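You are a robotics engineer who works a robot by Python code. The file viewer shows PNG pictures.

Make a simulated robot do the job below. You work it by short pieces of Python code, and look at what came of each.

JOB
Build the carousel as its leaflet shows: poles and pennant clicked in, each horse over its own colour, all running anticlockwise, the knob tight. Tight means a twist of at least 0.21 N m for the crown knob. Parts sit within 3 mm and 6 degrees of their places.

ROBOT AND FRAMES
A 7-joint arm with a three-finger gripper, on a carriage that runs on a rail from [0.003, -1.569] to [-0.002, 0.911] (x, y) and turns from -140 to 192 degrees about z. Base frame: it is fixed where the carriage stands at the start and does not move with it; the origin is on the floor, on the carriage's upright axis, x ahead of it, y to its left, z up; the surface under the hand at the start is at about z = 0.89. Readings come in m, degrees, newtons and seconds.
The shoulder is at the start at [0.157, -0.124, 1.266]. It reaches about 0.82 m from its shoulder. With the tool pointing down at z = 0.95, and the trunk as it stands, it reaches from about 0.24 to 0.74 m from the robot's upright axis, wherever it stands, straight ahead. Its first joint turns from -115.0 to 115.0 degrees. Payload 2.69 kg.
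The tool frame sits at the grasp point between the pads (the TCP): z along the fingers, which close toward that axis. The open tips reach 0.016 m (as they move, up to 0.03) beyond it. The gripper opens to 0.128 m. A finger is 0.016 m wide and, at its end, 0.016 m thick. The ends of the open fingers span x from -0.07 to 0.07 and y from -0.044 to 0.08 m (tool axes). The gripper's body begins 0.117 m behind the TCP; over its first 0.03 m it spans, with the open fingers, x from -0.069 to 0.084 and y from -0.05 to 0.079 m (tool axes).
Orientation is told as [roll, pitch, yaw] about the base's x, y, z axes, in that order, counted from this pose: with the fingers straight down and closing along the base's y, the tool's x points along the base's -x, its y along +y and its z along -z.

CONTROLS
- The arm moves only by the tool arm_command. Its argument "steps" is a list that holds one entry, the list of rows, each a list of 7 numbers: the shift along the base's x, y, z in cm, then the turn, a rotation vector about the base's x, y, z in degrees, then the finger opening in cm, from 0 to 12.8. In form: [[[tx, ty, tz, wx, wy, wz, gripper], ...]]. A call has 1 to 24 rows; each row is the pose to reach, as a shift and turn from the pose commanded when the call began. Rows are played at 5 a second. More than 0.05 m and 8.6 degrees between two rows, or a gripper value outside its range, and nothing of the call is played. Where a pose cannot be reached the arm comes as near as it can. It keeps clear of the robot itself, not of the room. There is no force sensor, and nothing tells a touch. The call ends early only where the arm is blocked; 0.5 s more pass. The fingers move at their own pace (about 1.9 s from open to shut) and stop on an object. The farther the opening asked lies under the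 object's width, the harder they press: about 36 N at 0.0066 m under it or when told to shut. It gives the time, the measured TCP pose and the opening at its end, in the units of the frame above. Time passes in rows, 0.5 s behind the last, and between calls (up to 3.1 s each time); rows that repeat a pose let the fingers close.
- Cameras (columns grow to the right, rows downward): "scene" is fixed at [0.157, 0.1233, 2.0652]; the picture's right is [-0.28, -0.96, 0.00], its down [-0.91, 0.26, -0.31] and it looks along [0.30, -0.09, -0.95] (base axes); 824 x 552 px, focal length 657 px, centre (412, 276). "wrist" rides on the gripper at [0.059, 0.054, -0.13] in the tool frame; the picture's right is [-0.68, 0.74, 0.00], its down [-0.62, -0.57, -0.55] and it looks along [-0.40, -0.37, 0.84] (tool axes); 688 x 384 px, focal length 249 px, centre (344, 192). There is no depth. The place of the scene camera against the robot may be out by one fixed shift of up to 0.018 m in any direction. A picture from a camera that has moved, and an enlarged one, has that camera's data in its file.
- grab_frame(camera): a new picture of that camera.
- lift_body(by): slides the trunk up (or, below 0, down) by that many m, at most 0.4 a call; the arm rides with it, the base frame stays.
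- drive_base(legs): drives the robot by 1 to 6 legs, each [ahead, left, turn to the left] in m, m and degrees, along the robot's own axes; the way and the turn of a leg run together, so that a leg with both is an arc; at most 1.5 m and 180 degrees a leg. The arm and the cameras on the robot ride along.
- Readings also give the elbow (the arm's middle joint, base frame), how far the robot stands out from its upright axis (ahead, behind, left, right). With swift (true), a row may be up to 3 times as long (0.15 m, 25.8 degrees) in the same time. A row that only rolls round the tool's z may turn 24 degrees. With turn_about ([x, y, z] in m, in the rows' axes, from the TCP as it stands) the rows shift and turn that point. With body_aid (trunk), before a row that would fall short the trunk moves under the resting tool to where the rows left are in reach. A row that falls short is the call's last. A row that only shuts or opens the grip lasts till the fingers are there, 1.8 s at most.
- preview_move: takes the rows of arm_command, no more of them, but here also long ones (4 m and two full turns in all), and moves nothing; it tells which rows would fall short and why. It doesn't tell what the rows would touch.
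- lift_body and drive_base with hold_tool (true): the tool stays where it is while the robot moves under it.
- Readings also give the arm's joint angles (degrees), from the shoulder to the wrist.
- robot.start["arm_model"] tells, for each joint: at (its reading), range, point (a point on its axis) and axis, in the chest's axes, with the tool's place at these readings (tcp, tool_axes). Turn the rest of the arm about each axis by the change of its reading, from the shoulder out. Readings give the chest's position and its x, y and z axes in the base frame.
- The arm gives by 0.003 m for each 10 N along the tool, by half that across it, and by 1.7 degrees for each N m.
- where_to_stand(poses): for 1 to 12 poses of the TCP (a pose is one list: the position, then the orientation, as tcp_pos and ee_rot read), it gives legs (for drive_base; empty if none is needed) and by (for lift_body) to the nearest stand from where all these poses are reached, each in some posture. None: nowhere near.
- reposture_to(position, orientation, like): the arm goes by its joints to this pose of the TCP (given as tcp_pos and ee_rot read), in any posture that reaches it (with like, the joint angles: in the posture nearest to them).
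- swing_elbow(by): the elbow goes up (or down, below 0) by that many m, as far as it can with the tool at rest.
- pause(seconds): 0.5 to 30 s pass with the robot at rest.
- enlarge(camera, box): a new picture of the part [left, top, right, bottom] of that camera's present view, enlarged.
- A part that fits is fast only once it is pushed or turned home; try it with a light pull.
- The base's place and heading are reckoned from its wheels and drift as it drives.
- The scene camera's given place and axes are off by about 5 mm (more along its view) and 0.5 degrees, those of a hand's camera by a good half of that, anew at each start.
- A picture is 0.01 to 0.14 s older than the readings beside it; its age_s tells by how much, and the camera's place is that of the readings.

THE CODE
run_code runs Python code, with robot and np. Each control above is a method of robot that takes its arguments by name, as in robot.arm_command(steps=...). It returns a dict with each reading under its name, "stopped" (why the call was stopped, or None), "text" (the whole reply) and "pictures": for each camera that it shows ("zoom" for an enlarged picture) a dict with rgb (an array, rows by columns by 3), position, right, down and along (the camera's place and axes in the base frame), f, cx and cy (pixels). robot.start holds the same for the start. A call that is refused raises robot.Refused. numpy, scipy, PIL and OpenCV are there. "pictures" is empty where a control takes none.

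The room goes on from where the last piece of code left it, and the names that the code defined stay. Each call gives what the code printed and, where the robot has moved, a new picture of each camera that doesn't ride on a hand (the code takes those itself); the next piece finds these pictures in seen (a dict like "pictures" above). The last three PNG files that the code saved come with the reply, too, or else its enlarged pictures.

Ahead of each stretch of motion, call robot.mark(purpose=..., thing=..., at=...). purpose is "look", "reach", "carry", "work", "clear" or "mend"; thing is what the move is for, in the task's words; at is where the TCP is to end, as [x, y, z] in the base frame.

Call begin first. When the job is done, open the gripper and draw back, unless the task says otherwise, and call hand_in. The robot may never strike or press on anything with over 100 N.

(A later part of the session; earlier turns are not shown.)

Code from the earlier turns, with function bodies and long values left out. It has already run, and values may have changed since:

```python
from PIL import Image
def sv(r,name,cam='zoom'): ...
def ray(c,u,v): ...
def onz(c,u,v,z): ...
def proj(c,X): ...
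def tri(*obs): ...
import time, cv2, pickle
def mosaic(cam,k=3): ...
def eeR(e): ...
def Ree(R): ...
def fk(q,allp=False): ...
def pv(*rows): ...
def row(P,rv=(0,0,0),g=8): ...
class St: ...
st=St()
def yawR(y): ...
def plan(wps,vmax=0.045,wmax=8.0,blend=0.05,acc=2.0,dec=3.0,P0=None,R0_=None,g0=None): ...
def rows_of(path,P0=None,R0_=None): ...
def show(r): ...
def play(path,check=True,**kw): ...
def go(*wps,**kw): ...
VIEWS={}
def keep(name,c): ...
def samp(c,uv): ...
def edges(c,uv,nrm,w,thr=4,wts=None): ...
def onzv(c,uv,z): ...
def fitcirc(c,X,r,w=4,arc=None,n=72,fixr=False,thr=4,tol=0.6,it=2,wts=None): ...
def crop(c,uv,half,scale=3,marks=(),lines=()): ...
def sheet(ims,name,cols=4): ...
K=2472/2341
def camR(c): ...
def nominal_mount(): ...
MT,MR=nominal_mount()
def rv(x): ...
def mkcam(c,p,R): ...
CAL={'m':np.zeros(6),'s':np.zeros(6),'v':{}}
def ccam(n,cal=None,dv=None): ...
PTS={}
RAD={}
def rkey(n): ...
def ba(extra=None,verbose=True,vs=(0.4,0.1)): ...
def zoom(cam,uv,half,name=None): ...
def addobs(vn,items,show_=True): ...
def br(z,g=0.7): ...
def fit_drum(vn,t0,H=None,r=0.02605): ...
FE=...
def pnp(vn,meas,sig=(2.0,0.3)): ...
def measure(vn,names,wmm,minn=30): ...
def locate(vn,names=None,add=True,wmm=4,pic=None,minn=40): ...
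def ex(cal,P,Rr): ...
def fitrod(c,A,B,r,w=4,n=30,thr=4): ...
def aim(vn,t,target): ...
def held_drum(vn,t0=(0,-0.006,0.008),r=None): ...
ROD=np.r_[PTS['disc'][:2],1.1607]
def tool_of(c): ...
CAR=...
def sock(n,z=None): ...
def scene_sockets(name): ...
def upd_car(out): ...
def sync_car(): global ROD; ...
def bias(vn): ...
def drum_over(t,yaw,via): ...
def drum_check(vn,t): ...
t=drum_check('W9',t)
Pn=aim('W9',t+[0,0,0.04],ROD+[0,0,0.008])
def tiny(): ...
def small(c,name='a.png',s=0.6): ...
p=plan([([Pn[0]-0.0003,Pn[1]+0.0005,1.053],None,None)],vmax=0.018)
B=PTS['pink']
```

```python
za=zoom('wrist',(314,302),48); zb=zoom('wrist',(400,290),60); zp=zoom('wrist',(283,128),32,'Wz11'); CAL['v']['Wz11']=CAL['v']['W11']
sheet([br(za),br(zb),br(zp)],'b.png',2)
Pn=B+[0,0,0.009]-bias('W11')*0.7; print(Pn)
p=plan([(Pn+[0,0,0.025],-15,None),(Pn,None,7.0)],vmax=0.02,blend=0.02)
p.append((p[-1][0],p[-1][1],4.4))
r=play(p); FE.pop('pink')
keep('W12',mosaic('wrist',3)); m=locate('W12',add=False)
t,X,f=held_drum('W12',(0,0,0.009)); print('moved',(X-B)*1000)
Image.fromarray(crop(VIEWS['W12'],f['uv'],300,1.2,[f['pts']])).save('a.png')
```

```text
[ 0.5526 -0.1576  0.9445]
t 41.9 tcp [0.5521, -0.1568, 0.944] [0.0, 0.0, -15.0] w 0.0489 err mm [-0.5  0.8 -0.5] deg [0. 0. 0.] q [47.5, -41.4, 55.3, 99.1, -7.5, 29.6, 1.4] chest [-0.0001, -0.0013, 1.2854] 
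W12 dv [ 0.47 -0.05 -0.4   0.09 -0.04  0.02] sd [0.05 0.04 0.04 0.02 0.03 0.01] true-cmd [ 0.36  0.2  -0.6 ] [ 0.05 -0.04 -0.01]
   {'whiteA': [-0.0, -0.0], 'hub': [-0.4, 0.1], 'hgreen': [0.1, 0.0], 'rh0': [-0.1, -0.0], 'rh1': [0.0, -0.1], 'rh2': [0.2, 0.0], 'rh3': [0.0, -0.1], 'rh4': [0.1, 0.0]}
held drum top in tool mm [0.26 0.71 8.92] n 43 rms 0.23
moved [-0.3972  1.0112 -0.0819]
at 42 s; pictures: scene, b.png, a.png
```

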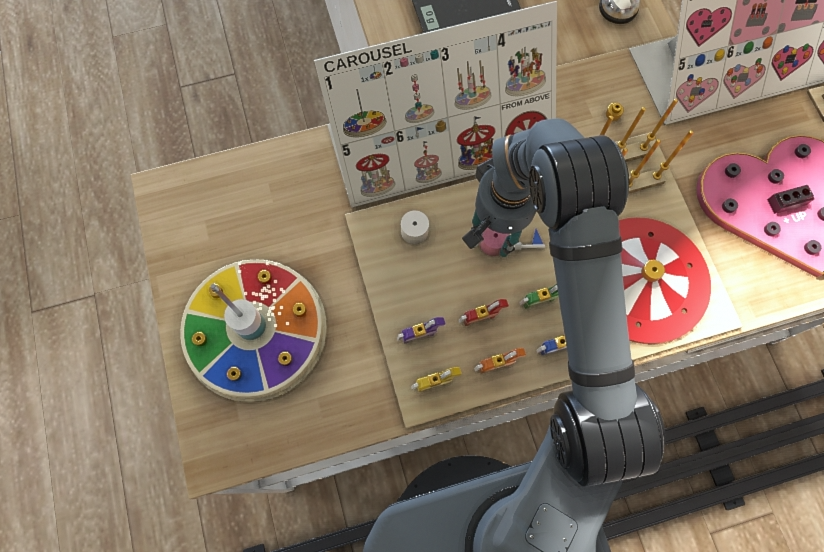

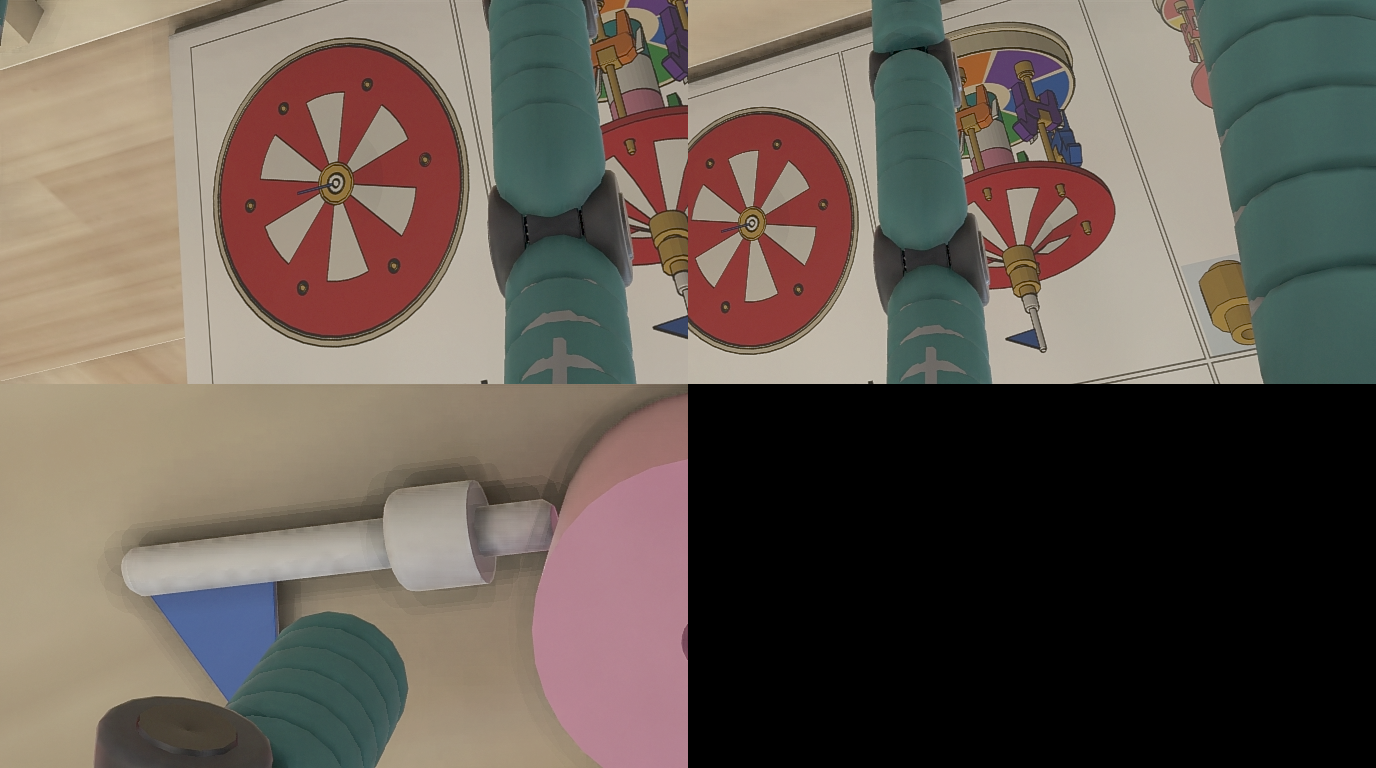

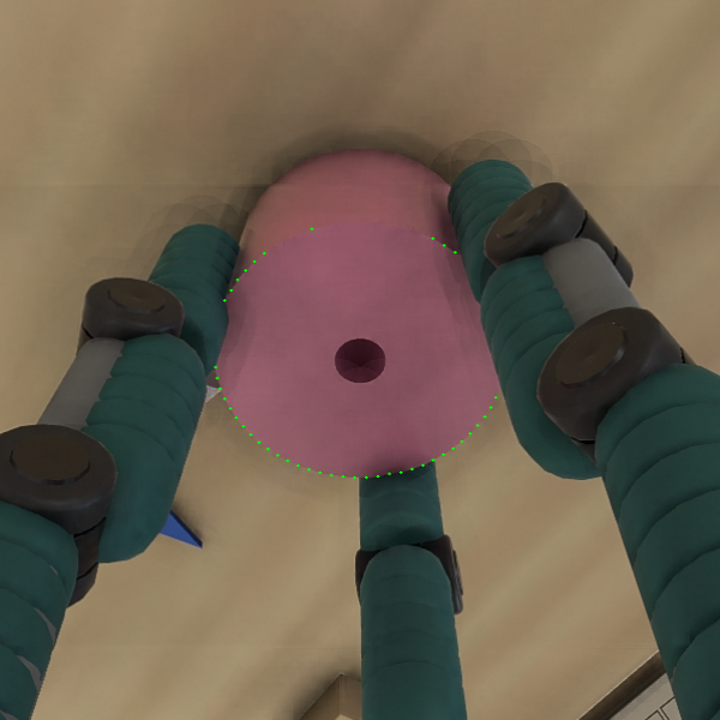

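```python
def drum_over(t,yaw,via,b=(0.0003,0.0001,0)):
    Pn=ROD+[0,0,0.008]-yawR(yaw)@(t+[0,0,0.04])-np.array(b)
    go(*via,(Pn+[0,0,0.04],yaw,None),(Pn,None,None),blend=[0.08]*len(via)+[0.022],dec=4)
robot.mark(purpose='carry',thing='pink drum',at=[ROD[0],ROD[1],1.052])
drum_over(t,-15,[([B[0],B[1]+0.003,1.07],None,None),([0.525,0.16,1.245],None,None)])
t=drum_check('W13',t); tiny()
```

```text
t 46.0 tcp [0.5146, 0.3123, 1.2174] [0.0, -0.1, -15.0] w 0.0489 err mm [-0.6  1.3  0.8] deg [-0.03 -0.1   0.  ] q [-3.1, -42.5, 33.9, 66.3, -28.9, 95.5, 31.7] chest [-0.0001, -0.0013, 1.2859] 
W13 dv [-0.18 -0.03 -0.44  0.02  0.01  0.03] sd [0.21 0.13 0.28 0.03 0.04 0.01] true-cmd [-0.7   0.33 -0.13] [ 0.03 -0.06  0.03]
   {'whiteA': [0.1, -0.0], 'block': [0.2, -0.0], 'knob': [-0.1, 0.0], 'hgreen': [-0.2, 0.2], 'hred': [-0.2, 0.2], 'rh4': [0.1, -0.1], 'rh5': [0.0, -0.1], 'spurple': [0.1, -0.1], 'sblue': [0.0, 0.1], 'sgreen': [0.0, 0.1], 'syellow': [-0.1, -0.2]}
held drum top in tool mm [0.2  0.63 9.05] n 50 rms 0.23
bottom - rod [-0.93  0.17  7.74] top [-0.96  0.14 47.74]
rod side off [0.16 0.22 0.28 0.25 0.22 0.2 ] [-0.8355 -0.5494  0.    ]
at 46 s; pictures: scene
```

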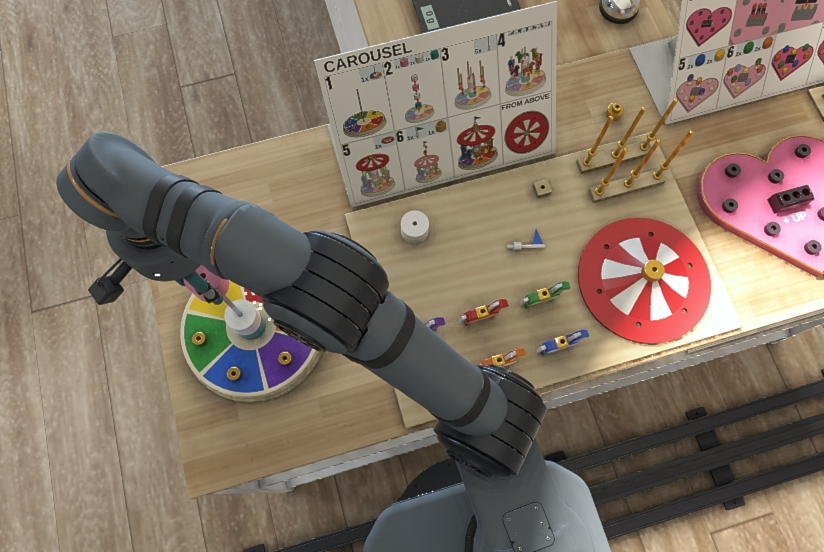

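```python
Pn=st.P+[0.0006,-0.0003,0]
r=go((Pn-[0,0,0.002],None,None),(Pn-[0,0,0.022],None,None),vmax=0.008,blend=0.002,acc=1,dec=1)
t2=drum_check('W14',t)
P,Rt=ccam('W14')['tool']; e=P+Rt@t2-ROD
assert abs(t2[2]-t[2])<0.001 and abs(bias('W14')[2])<0.0012
p=plan([([Pn[0]-0.6*e[0],Pn[1]-0.6*e[1],1.0525],None,None)],vmax=0.018)
p.append((p[-1][0],p[-1][1],7.6))
r=play(p)
B=PTS['whiteA']
robot.mark(purpose='reach',thing='white drum',at=[B[0],B[1],0.942])
r=go(([st.P[0],st.P[1],1.235],None,None),([0.56,0.14,1.22],None,None),([B[0],B[1],1.06],-25,None),([B[0],B[1],1.0],-25,None),blend=[0.035,0.12,0.03])
keep('W15',mosaic('wrist',3)); m=locate('W15',add=False); small(VIEWS['W15'])
upd_car(scene_sockets('S5'))
```

```text
t 47.1 tcp [0.5152, 0.3121, 1.1942] [0.0, 0.0, -15.0] w 0.0489 err mm [-0.6  1.4 -0.4] deg [0. 0. 0.] q [-1.3, -44.6, 35.3, 69.3, -26.5, 89.8, 34.5] chest [0.0001, -0.0012, 1.2858] 
W14 dv [ 0.5  -0.58  0.78  0.02 -0.06  0.01] sd [0.19 0.12 0.25 0.02 0.04 0.01] true-cmd [0.11 0.16 0.5 ] [ 0.01 -0.   -0.04]
   {'whiteA': [0.1, -0.0], 'block': [0.1, 0.0], 'knob': [-0.2, -0.0], 'hgreen': [-0.1, 0.2], 'hred': [-0.3, 0.2], 'rh4': [0.2, -0.1], 'rh5': [0.0, -0.1], 'spurple': [0.1, -0.1], 'sblue': [0.0, 0.1], 'sgreen': [0.0, 0.1], 'syellow': [-0.0, -0.2]}
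held drum top in tool mm [0.2  0.62 9.04] n 49 rms 0.2
bottom - rod [  0.46  -0.32 -13.63] top [ 0.45 -0.34 26.37]
rod side off [0.21 0.15 0.15] [-0.8434 -0.5373  0.    ]
t 50.0 tcp [0.5158, 0.3119, 1.0518] [0.0, 0.0, -15.0] w 0.0757 err mm [ 0.3  1.  -0.7] deg [0. 0. 0.] q [7.5, -55.5, 49.2, 78.0, -16.7, 61.7, 46.3] chest [-0.0002, -0.0015, 1.2853] 
t 53.8 tcp [0.6177, -0.0195, 1.0004] [-0.1, -0.1, -24.8] w 0.0757 err mm [0.7 1.  0.4] deg [-0.13 -0.05  0.2 ] q [31.2, -39.6, 52.0, 87.4, -12.7, 47.2, 21.1] chest [-0.0002, -0.0013, 1.2849] 
W15 dv [-0.3  -0.01 -0.78  0.02  0.03  0.02] sd [0.08 0.07 0.11 0.02 0.02 0.01] true-cmd [-0.27  0.08 -0.79] [-0.16 -0.01  0.22]
   {'whiteA': [-0.0, -0.1], 'block': [0.1, -0.0], 'hub': [0.3, 0.0], 'knob': [-0.3, 0.1], 'hgreen': [-0.0, 0.1], 'hred': [0.0, -0.0], 'rh0': [-0.1, -0.1], 'rh3': [-0.1, -0.1], 'rh4': [0.0, 0.1], 'rh5': [-0.0, 0.1]}
red [ 0.07 -0.02  0.  ] 72
green [0.01 0.02 0.  ] 72
blue [-0.05  0.03  0.  ] 72
purple [-0.05  0.    0.  ] 72
orange [ 0.03 -0.03  0.  ] 72
carousel moved [0. 0.] 0.0 res 0.07
at 54 s; pictures: scene, a.png
```

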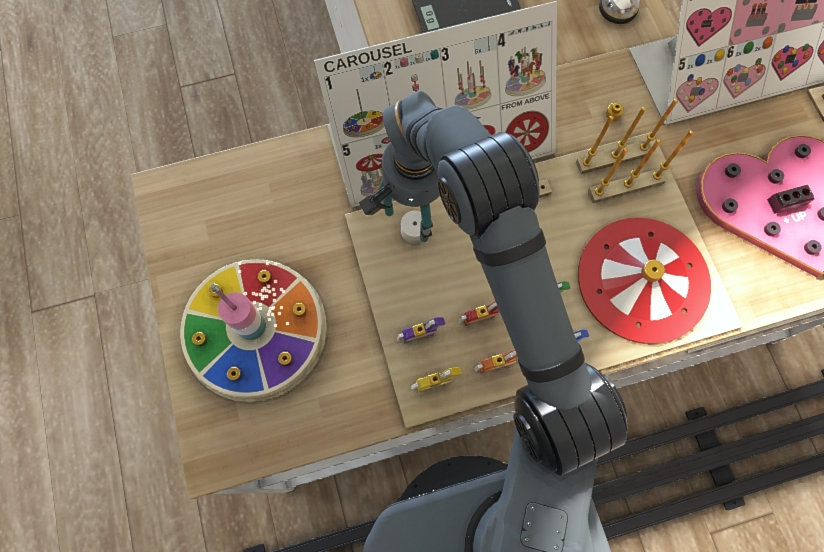

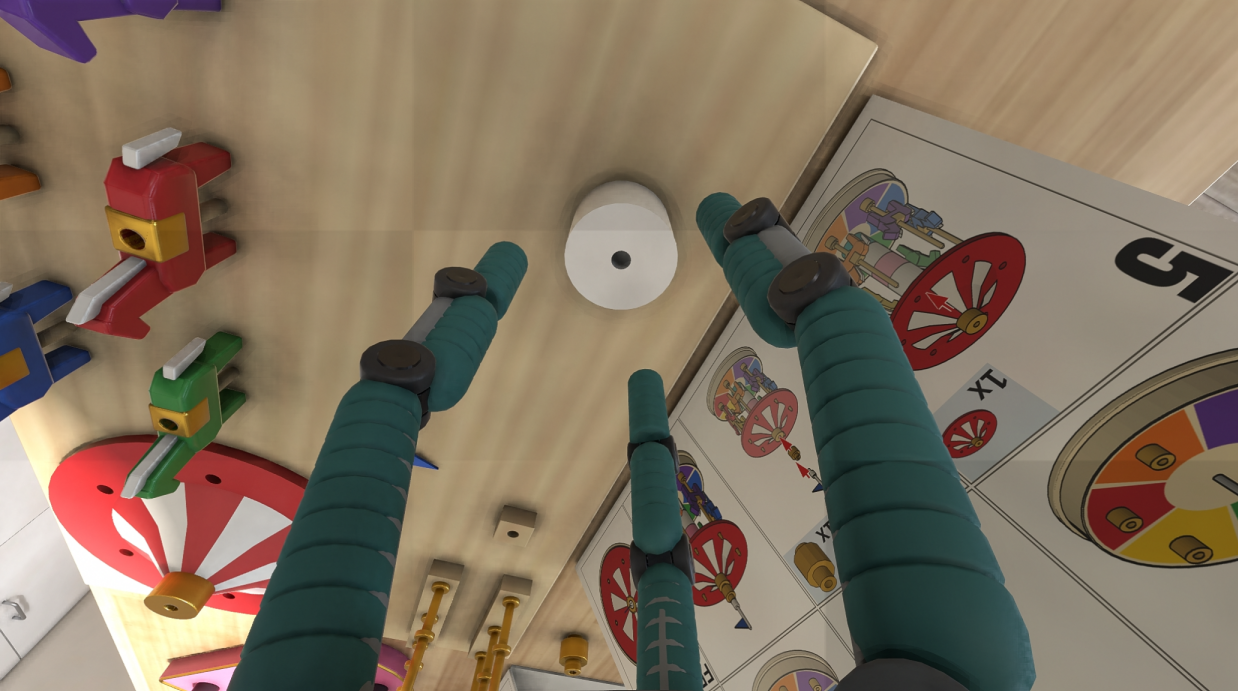

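```python
Pn=B+[0,0,0.007]-bias('W15')*0.7
p=plan([(Pn,None,7.0)],vmax=0.03)
p.append((p[-1][0],p[-1][1],4.4))
r=play(p); FE.pop('whiteA')
keep('W16',mosaic('wrist',3)); t,X,f=held_drum('W16',(0,0,0.007))
assert r['grip_width']<0.051
robot.mark(purpose='carry',thing='white drum',at=[ROD[0],ROD[1],1.09])
drum_over(t,-25,[([B[0]-0.003,B[1]+0.005,1.07],None,None),([0.545,0.2,1.245],None,None)],b=(0,0.0002,0))
t=drum_check('W17',t); tiny()
```

```text
t 56.2 tcp [0.616, -0.02, 0.9424] [-0.2, 0.0, -24.8] w 0.0494 err mm [-1.2  0.6 -0.2] deg [-0.18  0.08  0.2 ] q [30.8, -39.2, 60.2, 85.8, -10.6, 39.4, 23.3] chest [-0.0001, -0.0013, 1.2849] 
held drum top in tool mm [-1.72  1.23  7.28] n 44 rms 0.26
t 59.9 tcp [0.5141, 0.3127, 1.2161] [0.1, 0.0, -24.8] w 0.0494 err mm [0.8 1.4 1.2] deg [ 0.09 -0.04  0.2 ] q [-2.0, -44.0, 34.3, 66.2, -28.6, 95.1, 42.1] chest [0.0, 0.0001, 1.2863] 
W17 dv [-0.08 -0.27 -1.01 -0.03  0.03  0.04] sd [0.38 0.15 0.36 0.03 0.07 0.01] true-cmd [ 0.02  0.35 -0.96] [0.04 0.06 0.17]
   {'block': [-0.1, -0.0], 'knob': [0.1, 0.0], 'rh1': [-0.0, -0.0], 'rh2': [-0.0, -0.0], 'spurple': [0.0, 0.0], 'sblue': [-0.0, 0.1], 'sgreen': [0.1, 0.0], 'syellow': [-0.1, -0.1]}
held drum top in tool mm [-1.78  1.19  7.46] n 45 rms 0.21
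bottom - rod [0.02 0.3  6.87] top [ 0.05  0.11 46.87]
rod side off [0.64 0.28 0.41 0.35 0.39 0.33] [-0.9139 -0.406   0.    ]
at 60 s; pictures: scene
```

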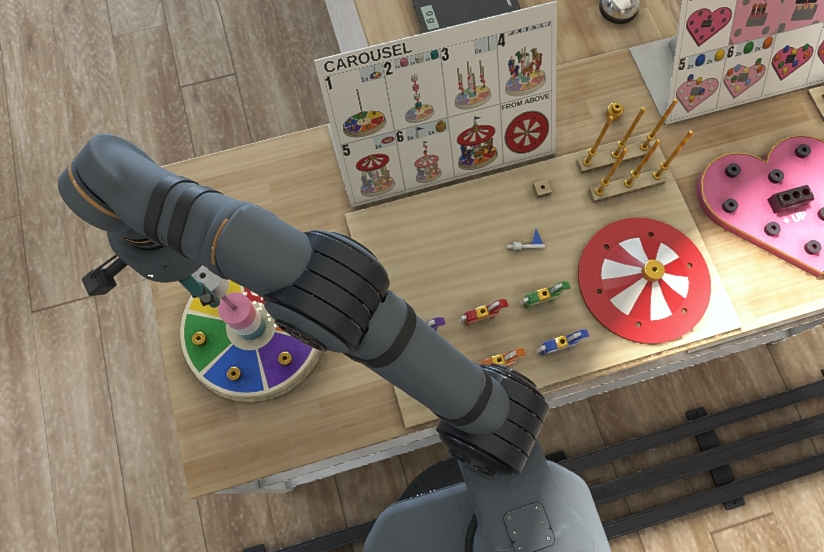

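```python
Pn=st.P+[-0.0003,-0.0003,0]
r=go((Pn-[0,0,0.002],None,None),(Pn-[0,0,0.021],None,None),vmax=0.008,blend=0.002,acc=1,dec=1)
t2=drum_check('W18',t)
P,Rt=ccam('W18')['tool']; e=P+Rt@t2-ROD
assert abs(t2[2]-t[2])<0.001 and bias('W18')[2]<0.0012
p=plan([([Pn[0]-0.6*e[0],Pn[1]-0.6*e[1],1.091],None,None)],vmax=0.018)
p.append((p[-1][0],p[-1][1],6.6))
r=play(p)
keep('W19',mosaic('wrist',3)); m=locate('W19',add=False); small(VIEWS['W19'])
c=ccam('W19'); f=fitcirc(c,np.r_[CAR['x'],1.082],0.026,w=8); print('top drum',f['X'],f['r'],c['position'][2]-RAD['drum']/f['k'])
zp=zoom('scene',(636,150),62,'Sp'); Image.fromarray(zp['rgb']).save('b.png')
Image.fromarray(crop(VIEWS['W0'],(1040,560),190,2.5)).save('c.png')
```

```text
t 60.9 tcp [0.5119, 0.3128, 1.1936] [0.1, 0.1, -24.8] w 0.0494 err mm [-1.1  1.8 -0.3] deg [0.13 0.05 0.2 ] q [-0.3, -46.1, 35.6, 69.0, -26.5, 89.9, 44.7] chest [0.0001, -0.0002, 1.2863] 
W18 dv [ 0.54  0.35  0.12 -0.05  0.    0.07] sd [0.34 0.14 0.33 0.03 0.07 0.01] true-cmd [ 0.09  0.72 -0.09] [0.03 0.07 0.19]
   {'block': [-0.0, 0.1], 'knob': [0.1, -0.0], 'rh1': [-0.0, 0.0], 'rh2': [-0.1, -0.1], 'spurple': [0.0, -0.0], 'sblue': [-0.1, 0.1], 'sgreen': [0.1, 0.1], 'syellow': [-0.0, -0.1]}
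held drum top in tool mm [-1.77  1.22  7.43] n 45 rms 0.21
bottom - rod [ -0.21   0.37 -13.23] top [-0.18  0.2  26.77]
rod side off [0.56 0.31 0.8 ] [-0.913 -0.408  0.   ]
t 63.4 tcp [0.5119, 0.3129, 1.0919] [0.1, 0.1, -24.8] w 0.0658 err mm [-1.2  2.   0.9] deg [0.13 0.05 0.2 ] q [5.5, -53.2, 44.5, 77.9, -18.5, 67.7, 54.0] chest [0.0001, -0.0002, 1.2863] 
W19 dv [ 0.01 -0.35 -1.18 -0.02  0.06 -0.02] sd [0.24 0.06 0.17 0.02 0.08 0.01] true-cmd [-0.2   0.53 -0.62] [0.05 0.11 0.14]
   {'block': [0.1, 0.0], 'rh1': [0.0, -0.0], 'rh2': [-0.1, -0.0], 'sred': [-0.1, 0.0], 'spurple': [-0.0, -0.0], 'sblue': [-0.0, 0.1], 'sgreen': [0.1, 0.0], 'syellow': [0.0, -0.2]}
top drum [0.5149 0.3116 1.082 ] 0.02590982086641342 1.0817679858492875
at 63 s; pictures: scene, a.png, b.png, c.png
```

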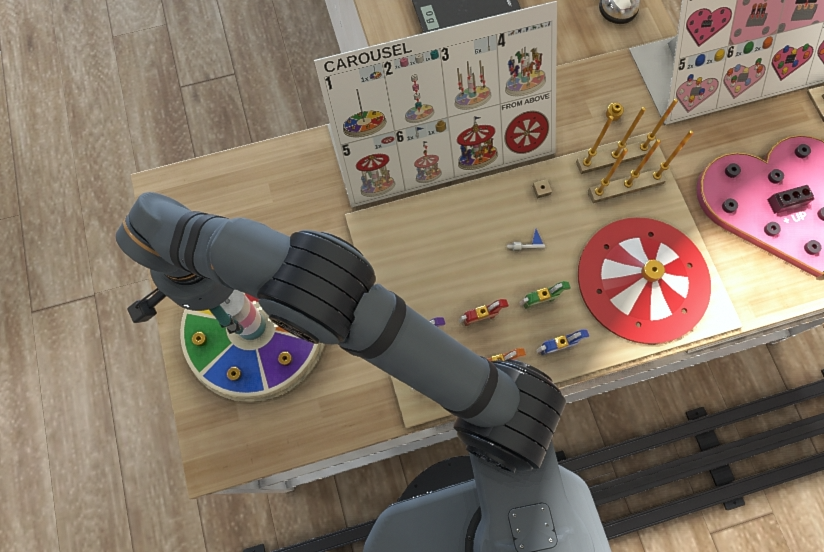

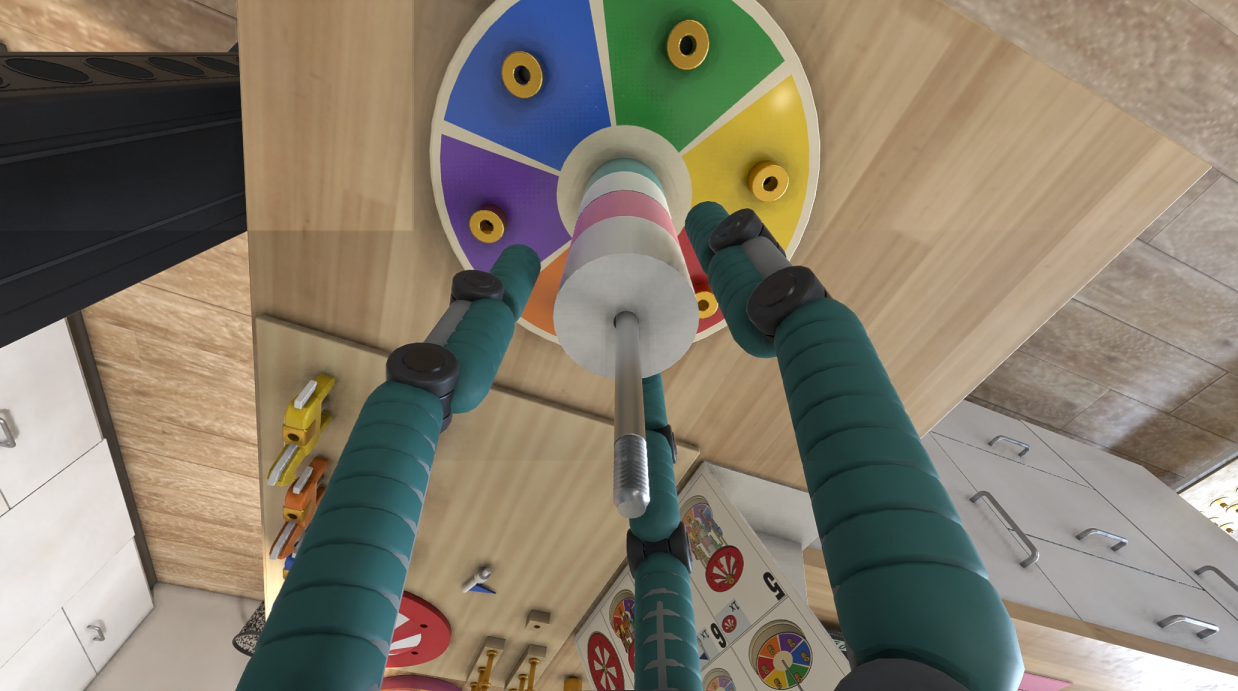

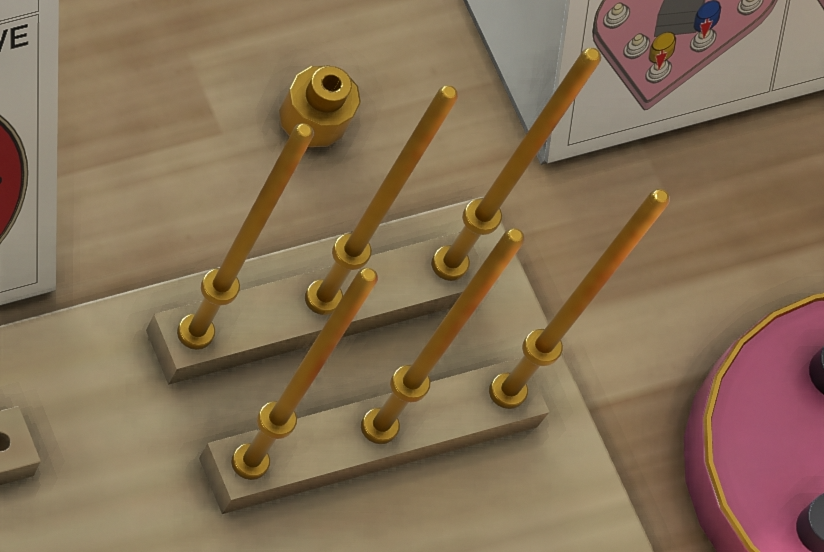

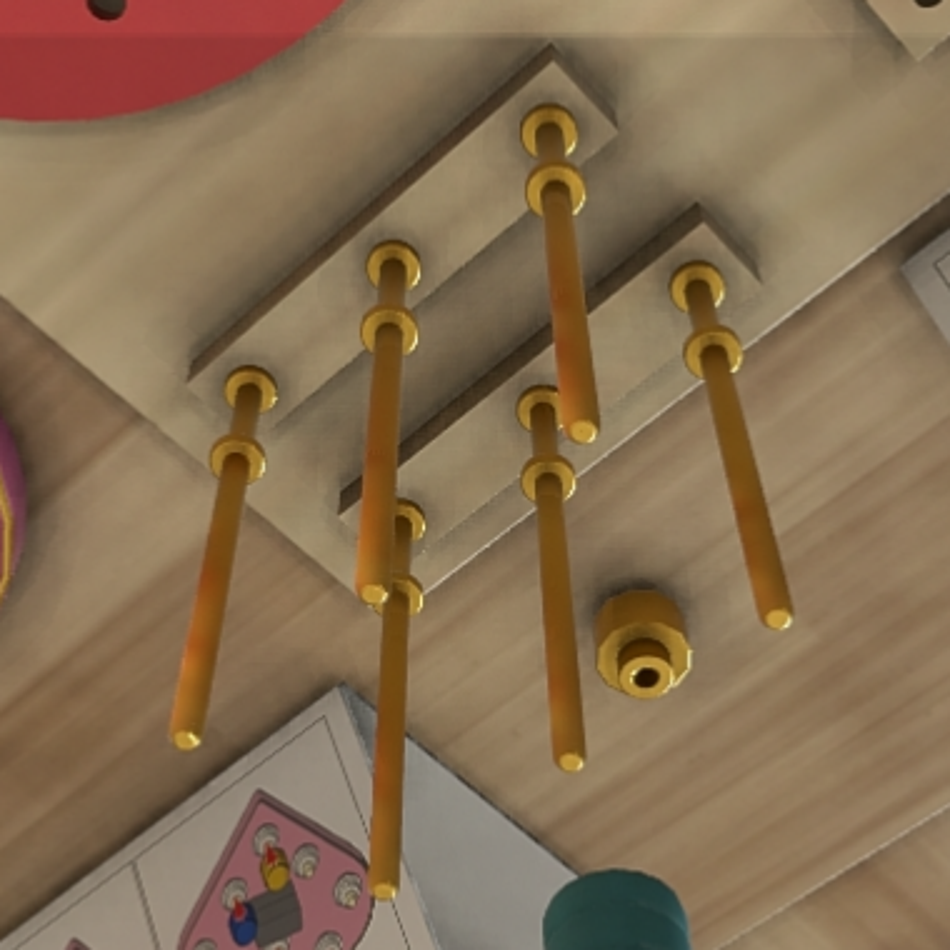

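```python
cs=ccam('Sp'); c0=ccam('W0')
def w0(u,v): return (1040-190+u/2.5,560-190+v/2.5)
PD={'n1':[((369,274),(584,431)),((277,417),(556,192)),((251,459),(550,133))],
'n2':[((514,235),(375,593)),((410,381),(389,333)),((380,424),(394,267))],
'n3':[((661,196),(186,739)),((542,344),(237,461)),((509,389),(251,391))],
'f1':[((305,130),(779,618)),((220,284),(713,353)),((196,329),(698,288))],
'f2':[((449,92),(571,761)),((351,248),(548,482)),((323,295),(542,411))],
'f3':[((592,54),(384,891)),((482,214),(398,598)),((450,260),(401,522))]}
POLE={}
for n,L in PD.items():
    out=[]
    for i,(a,b) in enumerate(L):
        X,e=tri((cs,*a),(c0,*w0(*b))); r_=0.0026 if i==0 else 0.0078
        fa=fitcirc(cs,X,r_,w=2.5); fb=fitcirc(c0,X,r_,w=1.5)
        if fa and fb: X2,e2=tri((cs,*fa['uv']),(c0,*fb['uv'])); print(n,i,X,'ref',X2,round(fa['r']*1e3,2),round(fb['r']*1e3,2),fa['n'],fb['n'],e2)
        out.append(X)
    POLE[n]=np.array(out)
    fr=fitrod(cs,out[1]+[0,0,0.02],out[0]-[0,0,0.015],0.004,w=3); print('  r',np.median(fr['r']),np.median(fr['off']))
tiny()
```

```text
n1 0 [ 0.5898 -0.3805  1.077 ] ref [ 0.5909 -0.3814  1.0743] 2.69 2.49 53 64 [array([ 0. , -0.3]), array([-0.1, -0.2])]
n1 1 [ 0.5912 -0.3816  0.9531] ref [ 0.5918 -0.3826  0.9521] 7.8 7.92 46 46 [array([-0.1, -0.2]), array([-0.1, -0.1])]
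n1 2 [ 0.5905 -0.3809  0.9146] ref [ 0.5909 -0.3815  0.9135] 7.61 7.26 56 37 [array([0.2, 0.4]), array([0.2, 0.2])]
  r 0.0038929718640466704 0.00021632950348745043
n2 0 [ 0.5916 -0.4418  1.0732] ref [ 0.5896 -0.4396  1.0777] 2.62 2.72 60 63 [array([ 0.2, -0.2]), array([ 0. , -0.2])]
n2 1 [ 0.5923 -0.4428  0.9502] ref [ 0.5933 -0.4443  0.9481] 7.58 7.98 46 52 [array([0., 0.]), array([0., 0.])]
n2 2 [ 0.5906 -0.4408  0.9143] ref [ 0.5911 -0.4416  0.9132] 7.59 7.28 47 32 [array([0.2, 0.3]), array([0.2, 0.1])]
  r 0.0038625687865673957 0.0005402188198680968
n3 0 [ 0.593  -0.5044  1.0702] ref [ 0.5898 -0.4993  1.0776] 2.68 2.7 55 72 [array([-0., -0.]), array([-0., -0.])]
n3 1 [ 0.5876 -0.4957  0.9637] ref [ 0.5822 -0.4887  0.9771] 7.68 8.24 43 39 [array([-0.1, -0.1]), array([-0.1, -0. ])]
n3 2 [ 0.5893 -0.4986  0.9184] ref [ 0.5922 -0.5028  0.9111] 7.57 7.46 55 47 [array([-0., -0.]), array([-0., -0.])]
  r 0.003822791287313253 0.0003459602944222394
f1 0 [ 0.6548 -0.3807  1.0762] ref [ 0.656  -0.3813  1.0744] 2.69 2.47 62 54 [array([-0. ,  0.1]), array([-0.,  0.])]
f1 1 [ 0.6569 -0.3819  0.9512] ref [ 0.6551 -0.3813  0.9555] 7.54 7.93 39 33 [array([ 0. , -0.6]), array([-0.1, -0.3])]
f1 2 [ 0.6562 -0.3814  0.9129] ref [ 0.6563 -0.3817  0.9125] 7.66 7.21 48 52 [array([0. , 0.5]), array([0.1, 0.3])]
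  r 0.0038637518713170284 0.00023247716579996472
f2 0 [ 0.6561 -0.4416  1.074 ] ref [ 0.6546 -0.4401  1.0769] 2.37 2.54 55 66 [array([-0.1,  0.1]), array([-0. ,  0.1])]
f2 1 [ 0.66   -0.4447  0.9458] ref [ 0.6559 -0.4414  0.9549] 8.05 7.97 43 43 [array([ 0.1, -0.2]), array([-0. , -0.1])]
f2 2 [ 0.6593 -0.4443  0.906 ] ref [ 0.6557 -0.4413  0.914 ] 7.83 7.19 48 37 [array([-0. ,  0.8]), array([0.2, 0.4])]
  r 0.003879845593226761 0.0005965637205243778
f3 0 [ 0.6568 -0.5021  1.0734] ref [ 0.6548 -0.5002  1.077 ] 2.81 2.9 42 51 [array([-0.6,  0.1]), array([-0.3,  0.2])]
f3 1 [ 0.6585 -0.5035  0.9488] ref [ 0.6564 -0.5017  0.9535] 7.45 7.92 42 30 [array([ 0.3, -0.4]), array([ 0. , -0.3])]
f3 2 [ 0.6585 -0.5035  0.9082] ref [ 0.6561 -0.501   0.9146] 7.67 7.67 52 43 [array([ 0.1, -0.3]), array([-0. , -0.2])]
  r 0.003882819673785334 0.0005210007787034896
at 63 s; pictures: none, as the robot has not moved
```

```python
def toolcam(c):
    return mkcam(c,MT+CAL['m'][:3]/1000,rv(CAL['m'][3:])@MR)
tc=toolcam(VIEWS['W0'])
def onplane(c,u,v,n,d):
    p,dr=ray(c,u,v); return p+dr*(d-p@n)/(dr@n)
for az,sgn,data in[(330,1,[('W0',(577,455),(378,605)),('W1',(755,463),(644,594)),('W2',(832,479),(757,607))]),(90,-1,[('W0',(1430,255),(1650,335)),('W1',(1262,349),(1352,452)),('W2',(1187,403),(1246,518))])]:
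    e=np.array([np.cos(np.radians(az)),np.sin(np.radians(az)),0]); n=np.array([-e[1],e[0],0])*sgn
    for vn,a,b in data:
        A=onplane(tc,*a,n,0.0095);B_=onplane(tc,*b,n,0.0115); print(az,vn,VIEWS[vn]['read']['grip_width'],'k1',np.round([A@e*1000,A[2]*1000],1),'k2',np.round([B_@e*1000,B_[2]*1000],1),np.linalg.norm([(A-B_)@e,A[2]-B_[2]]))
# gripper body in the scene camera
z=zoom('scene',(170,285),50,'Sb'); c=ccam('Sb'); P,Rt=ccam('W19')['tool']; th=np.linspace(0,2*np.pi,60); ls=[]
for r_,zz in[(0.06,-0.117),(0.07,-0.147)]:
    ls.append(proj(c,P+np.stack([r_*np.cos(th),r_*np.sin(th),0*th+zz],1)@Rt.T))
Image.fromarray(crop(c,(412,276),400,1.2,lines=ls,marks=[proj(c,ccam('W19')['position'])])).save('a.png')
z=zoom('scene',(170,285),50); c=ccam('S0');P,Rt=ccam('W0')['tool']; ls=[]
for r_,zz in[(0.06,-0.117),(0.07,-0.147)]:
    ls.append(proj(c,P+np.stack([r_*np.cos(th),r_*np.sin(th),0*th+zz],1)@Rt.T))
Image.fromarray(crop(c,(2050,300),280,1.8,lines=ls,marks=[proj(c,ccam('W0')['position'])])).save('b.png')
```

```text
330 W0 0.1281 k1 [ 77.7 -22.3] k2 [ 77.1 -65. ] 0.042761847710848296
330 W1 0.0806 k1 [ 54.1 -10. ] k2 [ 54.7 -53.3] 0.04332899429360034
330 W2 0.0529 k1 [41.  -8.3] k2 [ 41.6 -50.7] 0.04234412419065363
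90 W0 0.1281 k1 [ 80.1 -23.7] k2 [ 80.  -67.1] 0.04335220551533117
90 W1 0.0806 k1 [ 57.1 -12.9] k2 [ 57.  -55.4] 0.04252446177431152
90 W2 0.0529 k1 [ 43.1 -10.8] k2 [ 43.8 -53.8] 0.04306775406375991
at 63 s; pictures: a.png, b.png
```

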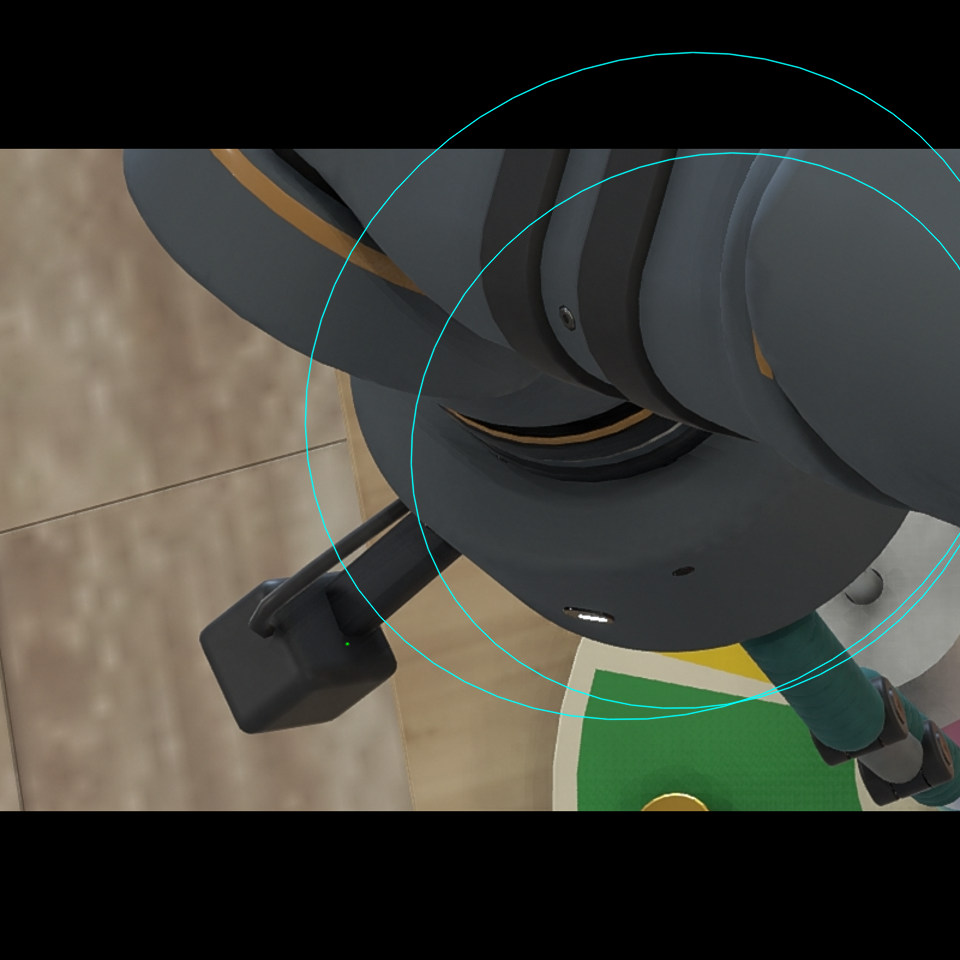

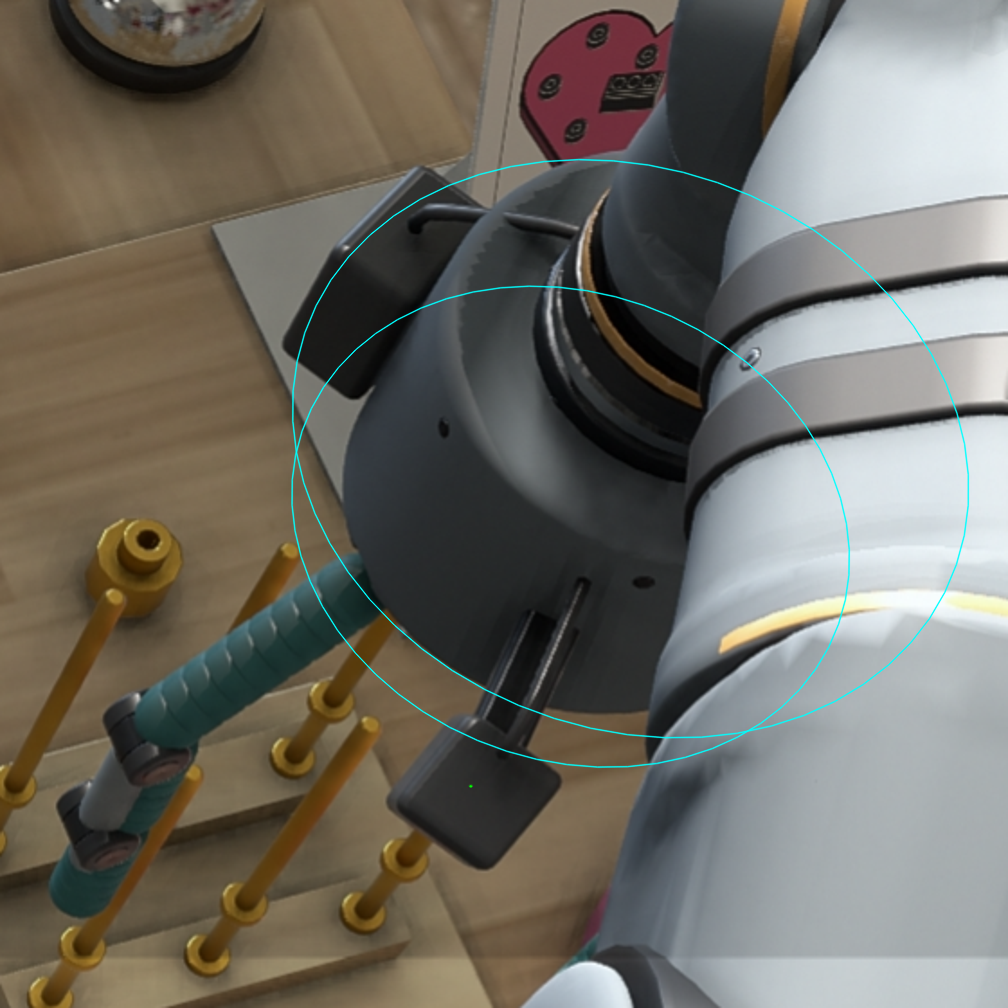

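```python
PP={'n1':(0.5904,-0.3808),'n2':(0.5904,-0.4408),'n3':(0.5904,-0.5008),'f1':(0.6555,-0.3809),'f2':(0.6555,-0.4409),'f3':(0.6555,-0.5009)}; PTOP=1.0765
robot.mark(purpose='clear',thing='white drum',at=[st.P[0],st.P[1],1.21])
r=robot.lift_body(by=0.075); dz=r['chest position'][2]-st.last['chest position'][2]; st.P=st.P+[0,0,dz]; st.last=r; show(r); print(r['trunk travel left (down, up)'])
robot.mark(purpose='reach',thing='pole',at=[*PP['n1'],1.06])
r=go(([st.P[0],st.P[1],1.235],None,None),([0.57,-0.05,1.21],None,3.0),([*PP['n1'],1.165],0,3.0),([*PP['n1'],1.125],0,3.0),blend=[0.035,0.15,0.03],dec=4)
keep('W20',mosaic('wrist',3)); m=locate('W20',add=False); small(VIEWS['W20'])
```

```text
t 64.9 tcp [0.5134, 0.3127, 1.1655] [0.0, 0.1, -24.9] w 0.0658 err mm [0.3 1.8 0.4] deg [0.04 0.09 0.1 ] q [6.4, -54.3, 44.8, 77.2, -18.6, 68.1, 54.1] chest [0.0004, -0.0007, 1.3604] 
[-0.978, 0.012]
t 69.5 tcp [0.5887, -0.3812, 1.1259] [0.3, -0.2, -0.2] w 0.0299 err mm [-1.7 -0.4  0.9] deg [ 0.3 -0.2 -0.2] q [46.9, -14.5, 62.0, 50.9, -22.2, 79.2, -54.8] chest [0.0002, -0.0011, 1.3599] 
W20 dv [ 0.21  0.06 -0.56  0.05  0.02 -0.02] sd [0.76 0.7  0.33 0.18 0.19 0.03] true-cmd [-0.66 -0.24 -0.04] [ 0.26 -0.13 -0.24]
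   {'block': [-0.0, 0.1], 'rh1': [-0.0, -0.1], 'rh2': [0.1, -0.0], 'rh3': [-0.0, 0.1]}
at 70 s; pictures: scene, a.png
```

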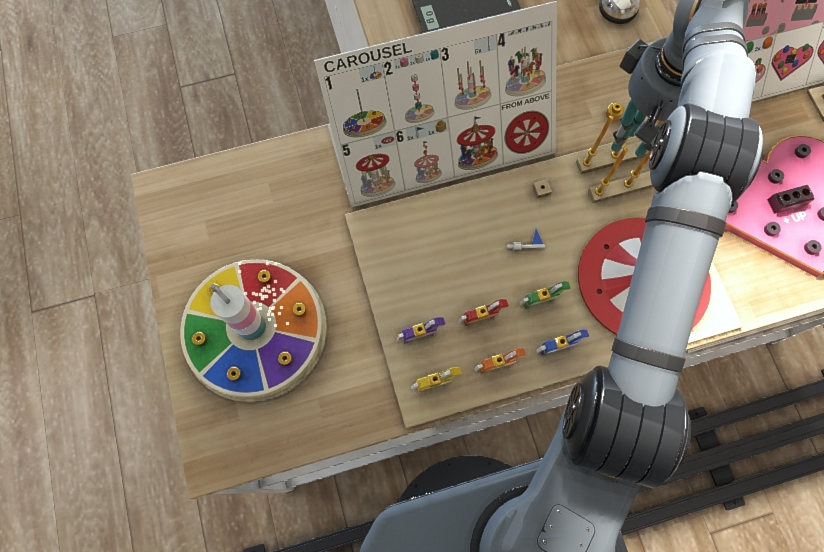

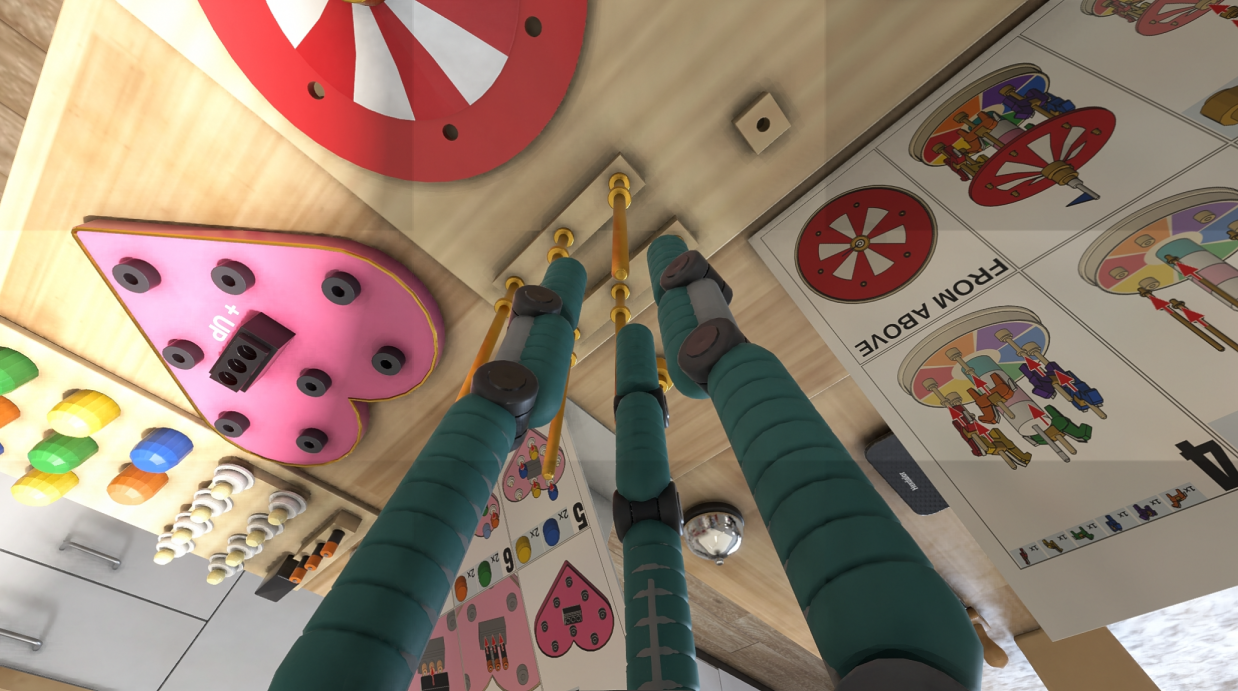

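```python
def wzoom(base,X=None,uv=None,half=32,name=None):
    """enlarged wrist picture sharing the pose solution of view `base`"""
    c=ccam(base); k=c['f']/249.1
    if uv is None: uv=proj(c,X)/k
    name=name or base+'z'; z=zoom('wrist',uv,half,name); z['_tool']=VIEWS[base]['_tool']; CAL['v'][name]=CAL['v'].get(base,np.zeros(6)); return ccam(name)
cz=wzoom('W20',np.r_[PP['n1'],1.0],half=36)
T=np.r_[PP['n1'],PTOP]; f=fitcirc(cz,T,0.0026,w=6); print('top',f['X'],f['r'],f['n'])
fr=fitrod(cz,T-[0,0,0.10],T-[0,0,0.015],0.004,w=6,n=12); print(np.round(fr['off']*1000,2),np.round(fr['r']*1000,2))
pts=[f['pts'],fr['pts']]
for z in(0.953,0.913):
    g=fitcirc(cz,np.r_[PP['n1'],z],0.0078,w=4); print(g['X'],g['r'],g['n']); pts.append(g['pts'])
X,e=tri((cz,*f['uv']),(ccam('Sp'),*fitcirc(ccam('Sp'),T,0.0026,w=2.5)['uv'])); print(X,e)
Image.fromarray(crop(cz,(344,192),192,3,pts)).save('a.png')
zl=zoom('wrist',(555,225),50); Image.fromarray(cv2.resize(br(zl)[::-1,::-1],None,fx=1.7,fy=1.7,interpolation=cv2.INTER_CUBIC)).save('b.png')
```

```text
top [ 0.5903 -0.3807  1.0765] 0.0025181521096998313 32
[0.29 0.46 0.66 0.41 0.34 0.35 0.38 0.35 0.38 0.25 0.3  0.09] [4.83 3.75 4.05 3.87 3.85 3.9  3.88 3.9  3.89 3.99 3.97 4.17]
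[ 0.5911 -0.3816  0.953 ] 0.007559482018618847 40
[ 0.5909 -0.3818  0.913 ] 0.007326818469871877 37
[ 0.591  -0.3815  1.074 ] [array([-0.6, -0.3]), array([-0.2, -0.2])]
at 70 s; pictures: a.png, b.png
```

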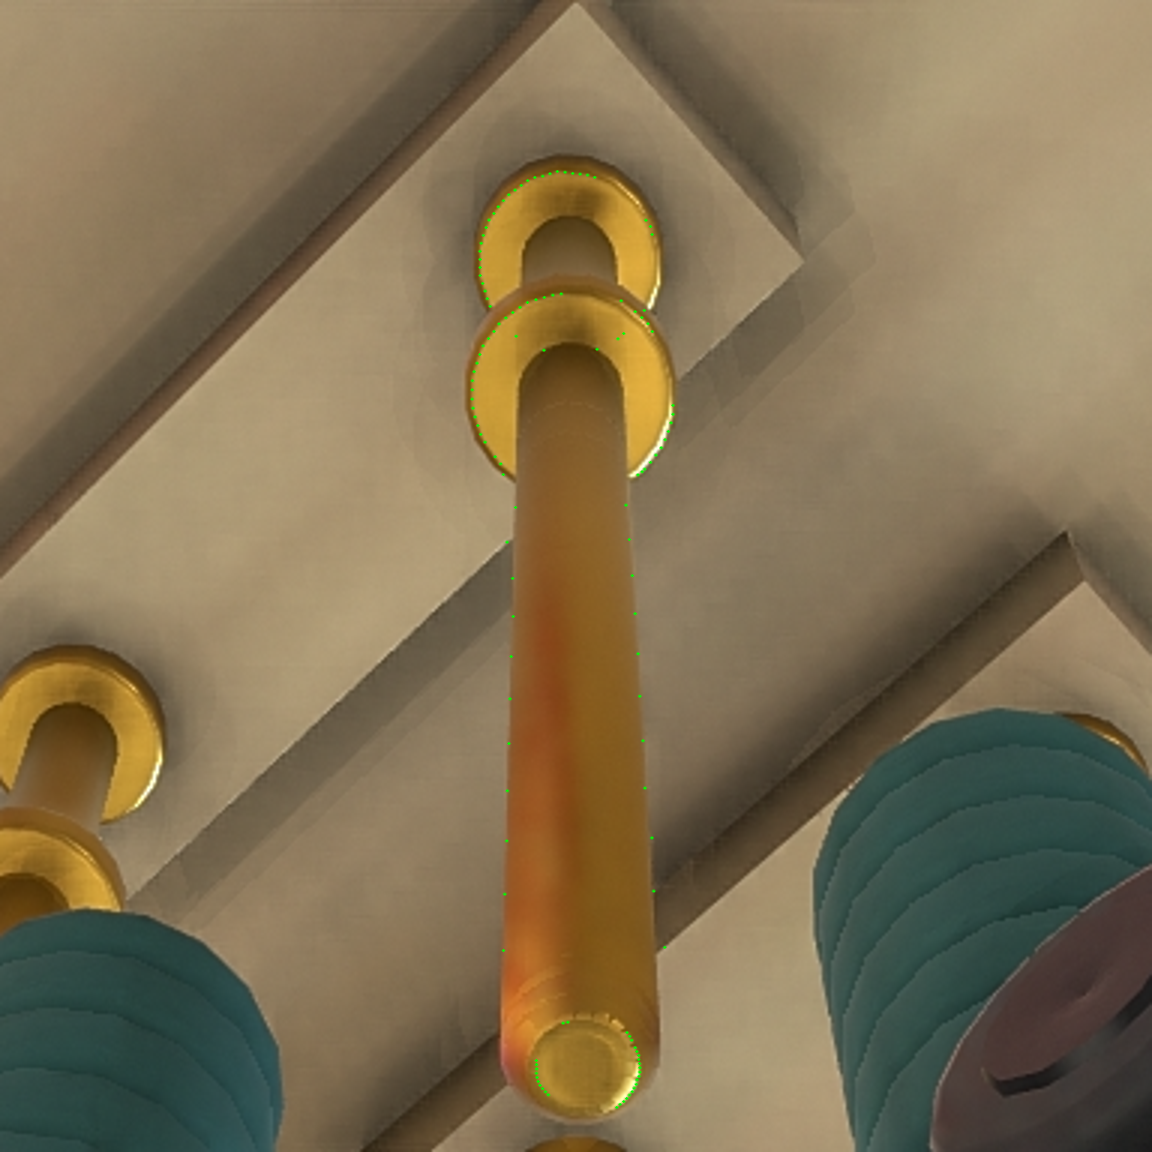

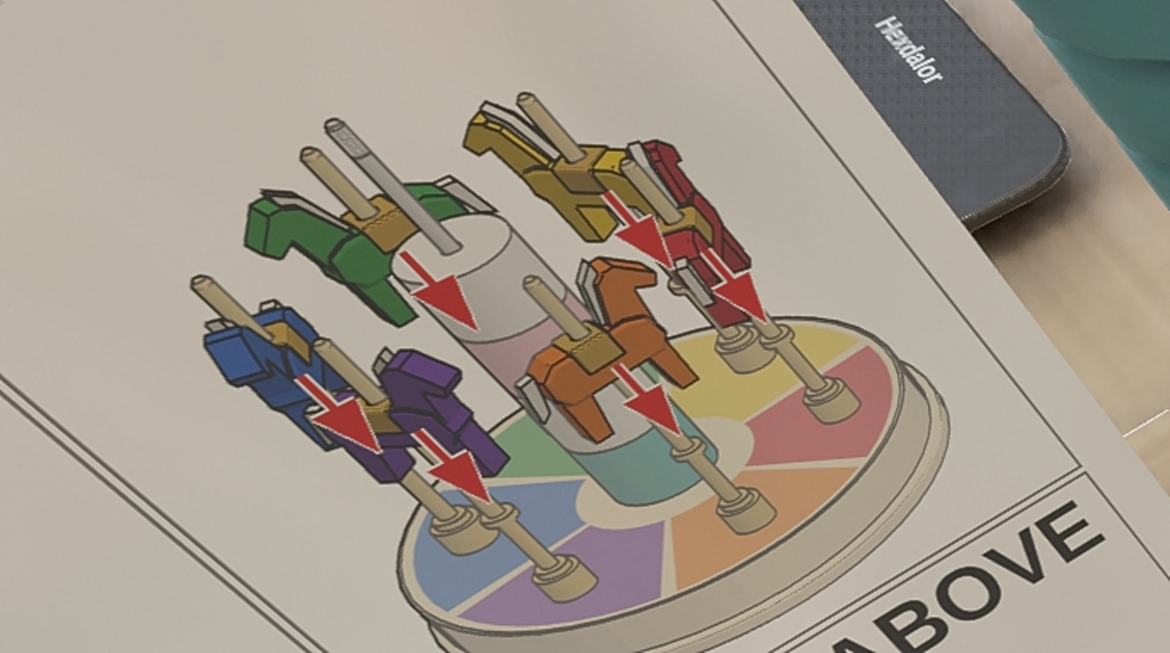

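```python
PP={'n1':(0.591,-0.3815),'n2':(0.591,-0.4415),'n3':(0.591,-0.5015),'f1':(0.656,-0.3815),'f2':(0.656,-0.4415),'f3':(0.656,-0.5015)}; PTOP=1.074
Pn=np.r_[PP['n1'],1.06]-bias('W20')*0.7
p=plan([(Pn+[0,0,0.03],None,None),(Pn,None,2.6)],vmax=0.025,blend=0.02)
p.append((p[-1][0],p[-1][1],0.0))
r=play(p)
keep('W21',mosaic('wrist',3)); m=locate('W21',add=False); small(VIEWS['W21'])
cz=wzoom('W21',np.r_[PP['n1'],1.0],half=64); Image.fromarray(cv2.resize(cz['rgb'],None,fx=2,fy=2,interpolation=cv2.INTER_CUBIC)).save('b.png')
```

```text
t 72.0 tcp [0.5912, -0.381, 1.0594] [0.2, 0.0, -0.2] w 0.0068 err mm [-0.3  0.3 -0.6] deg [ 0.2 -0.  -0.2] q [46.6, -14.3, 69.6, 50.7, -19.1, 70.3, -51.6] chest [0.0, -0.001, 1.3599] 
W21 dv [ 0.17  0.02 -0.14  0.01 -0.04 -0.06] sd [0.18 0.25 0.14 0.09 0.05 0.02] true-cmd [-0.03  0.2  -0.05] [ 0.23 -0.05 -0.26]
   {'block': [-0.0, 0.0], 'knob': [-0.0, 0.0], 'rh1': [0.0, -0.1], 'rh2': [0.1, 0.0], 'rh3': [-0.0, 0.1]}
at 72 s; pictures: scene, a.png, b.png
```

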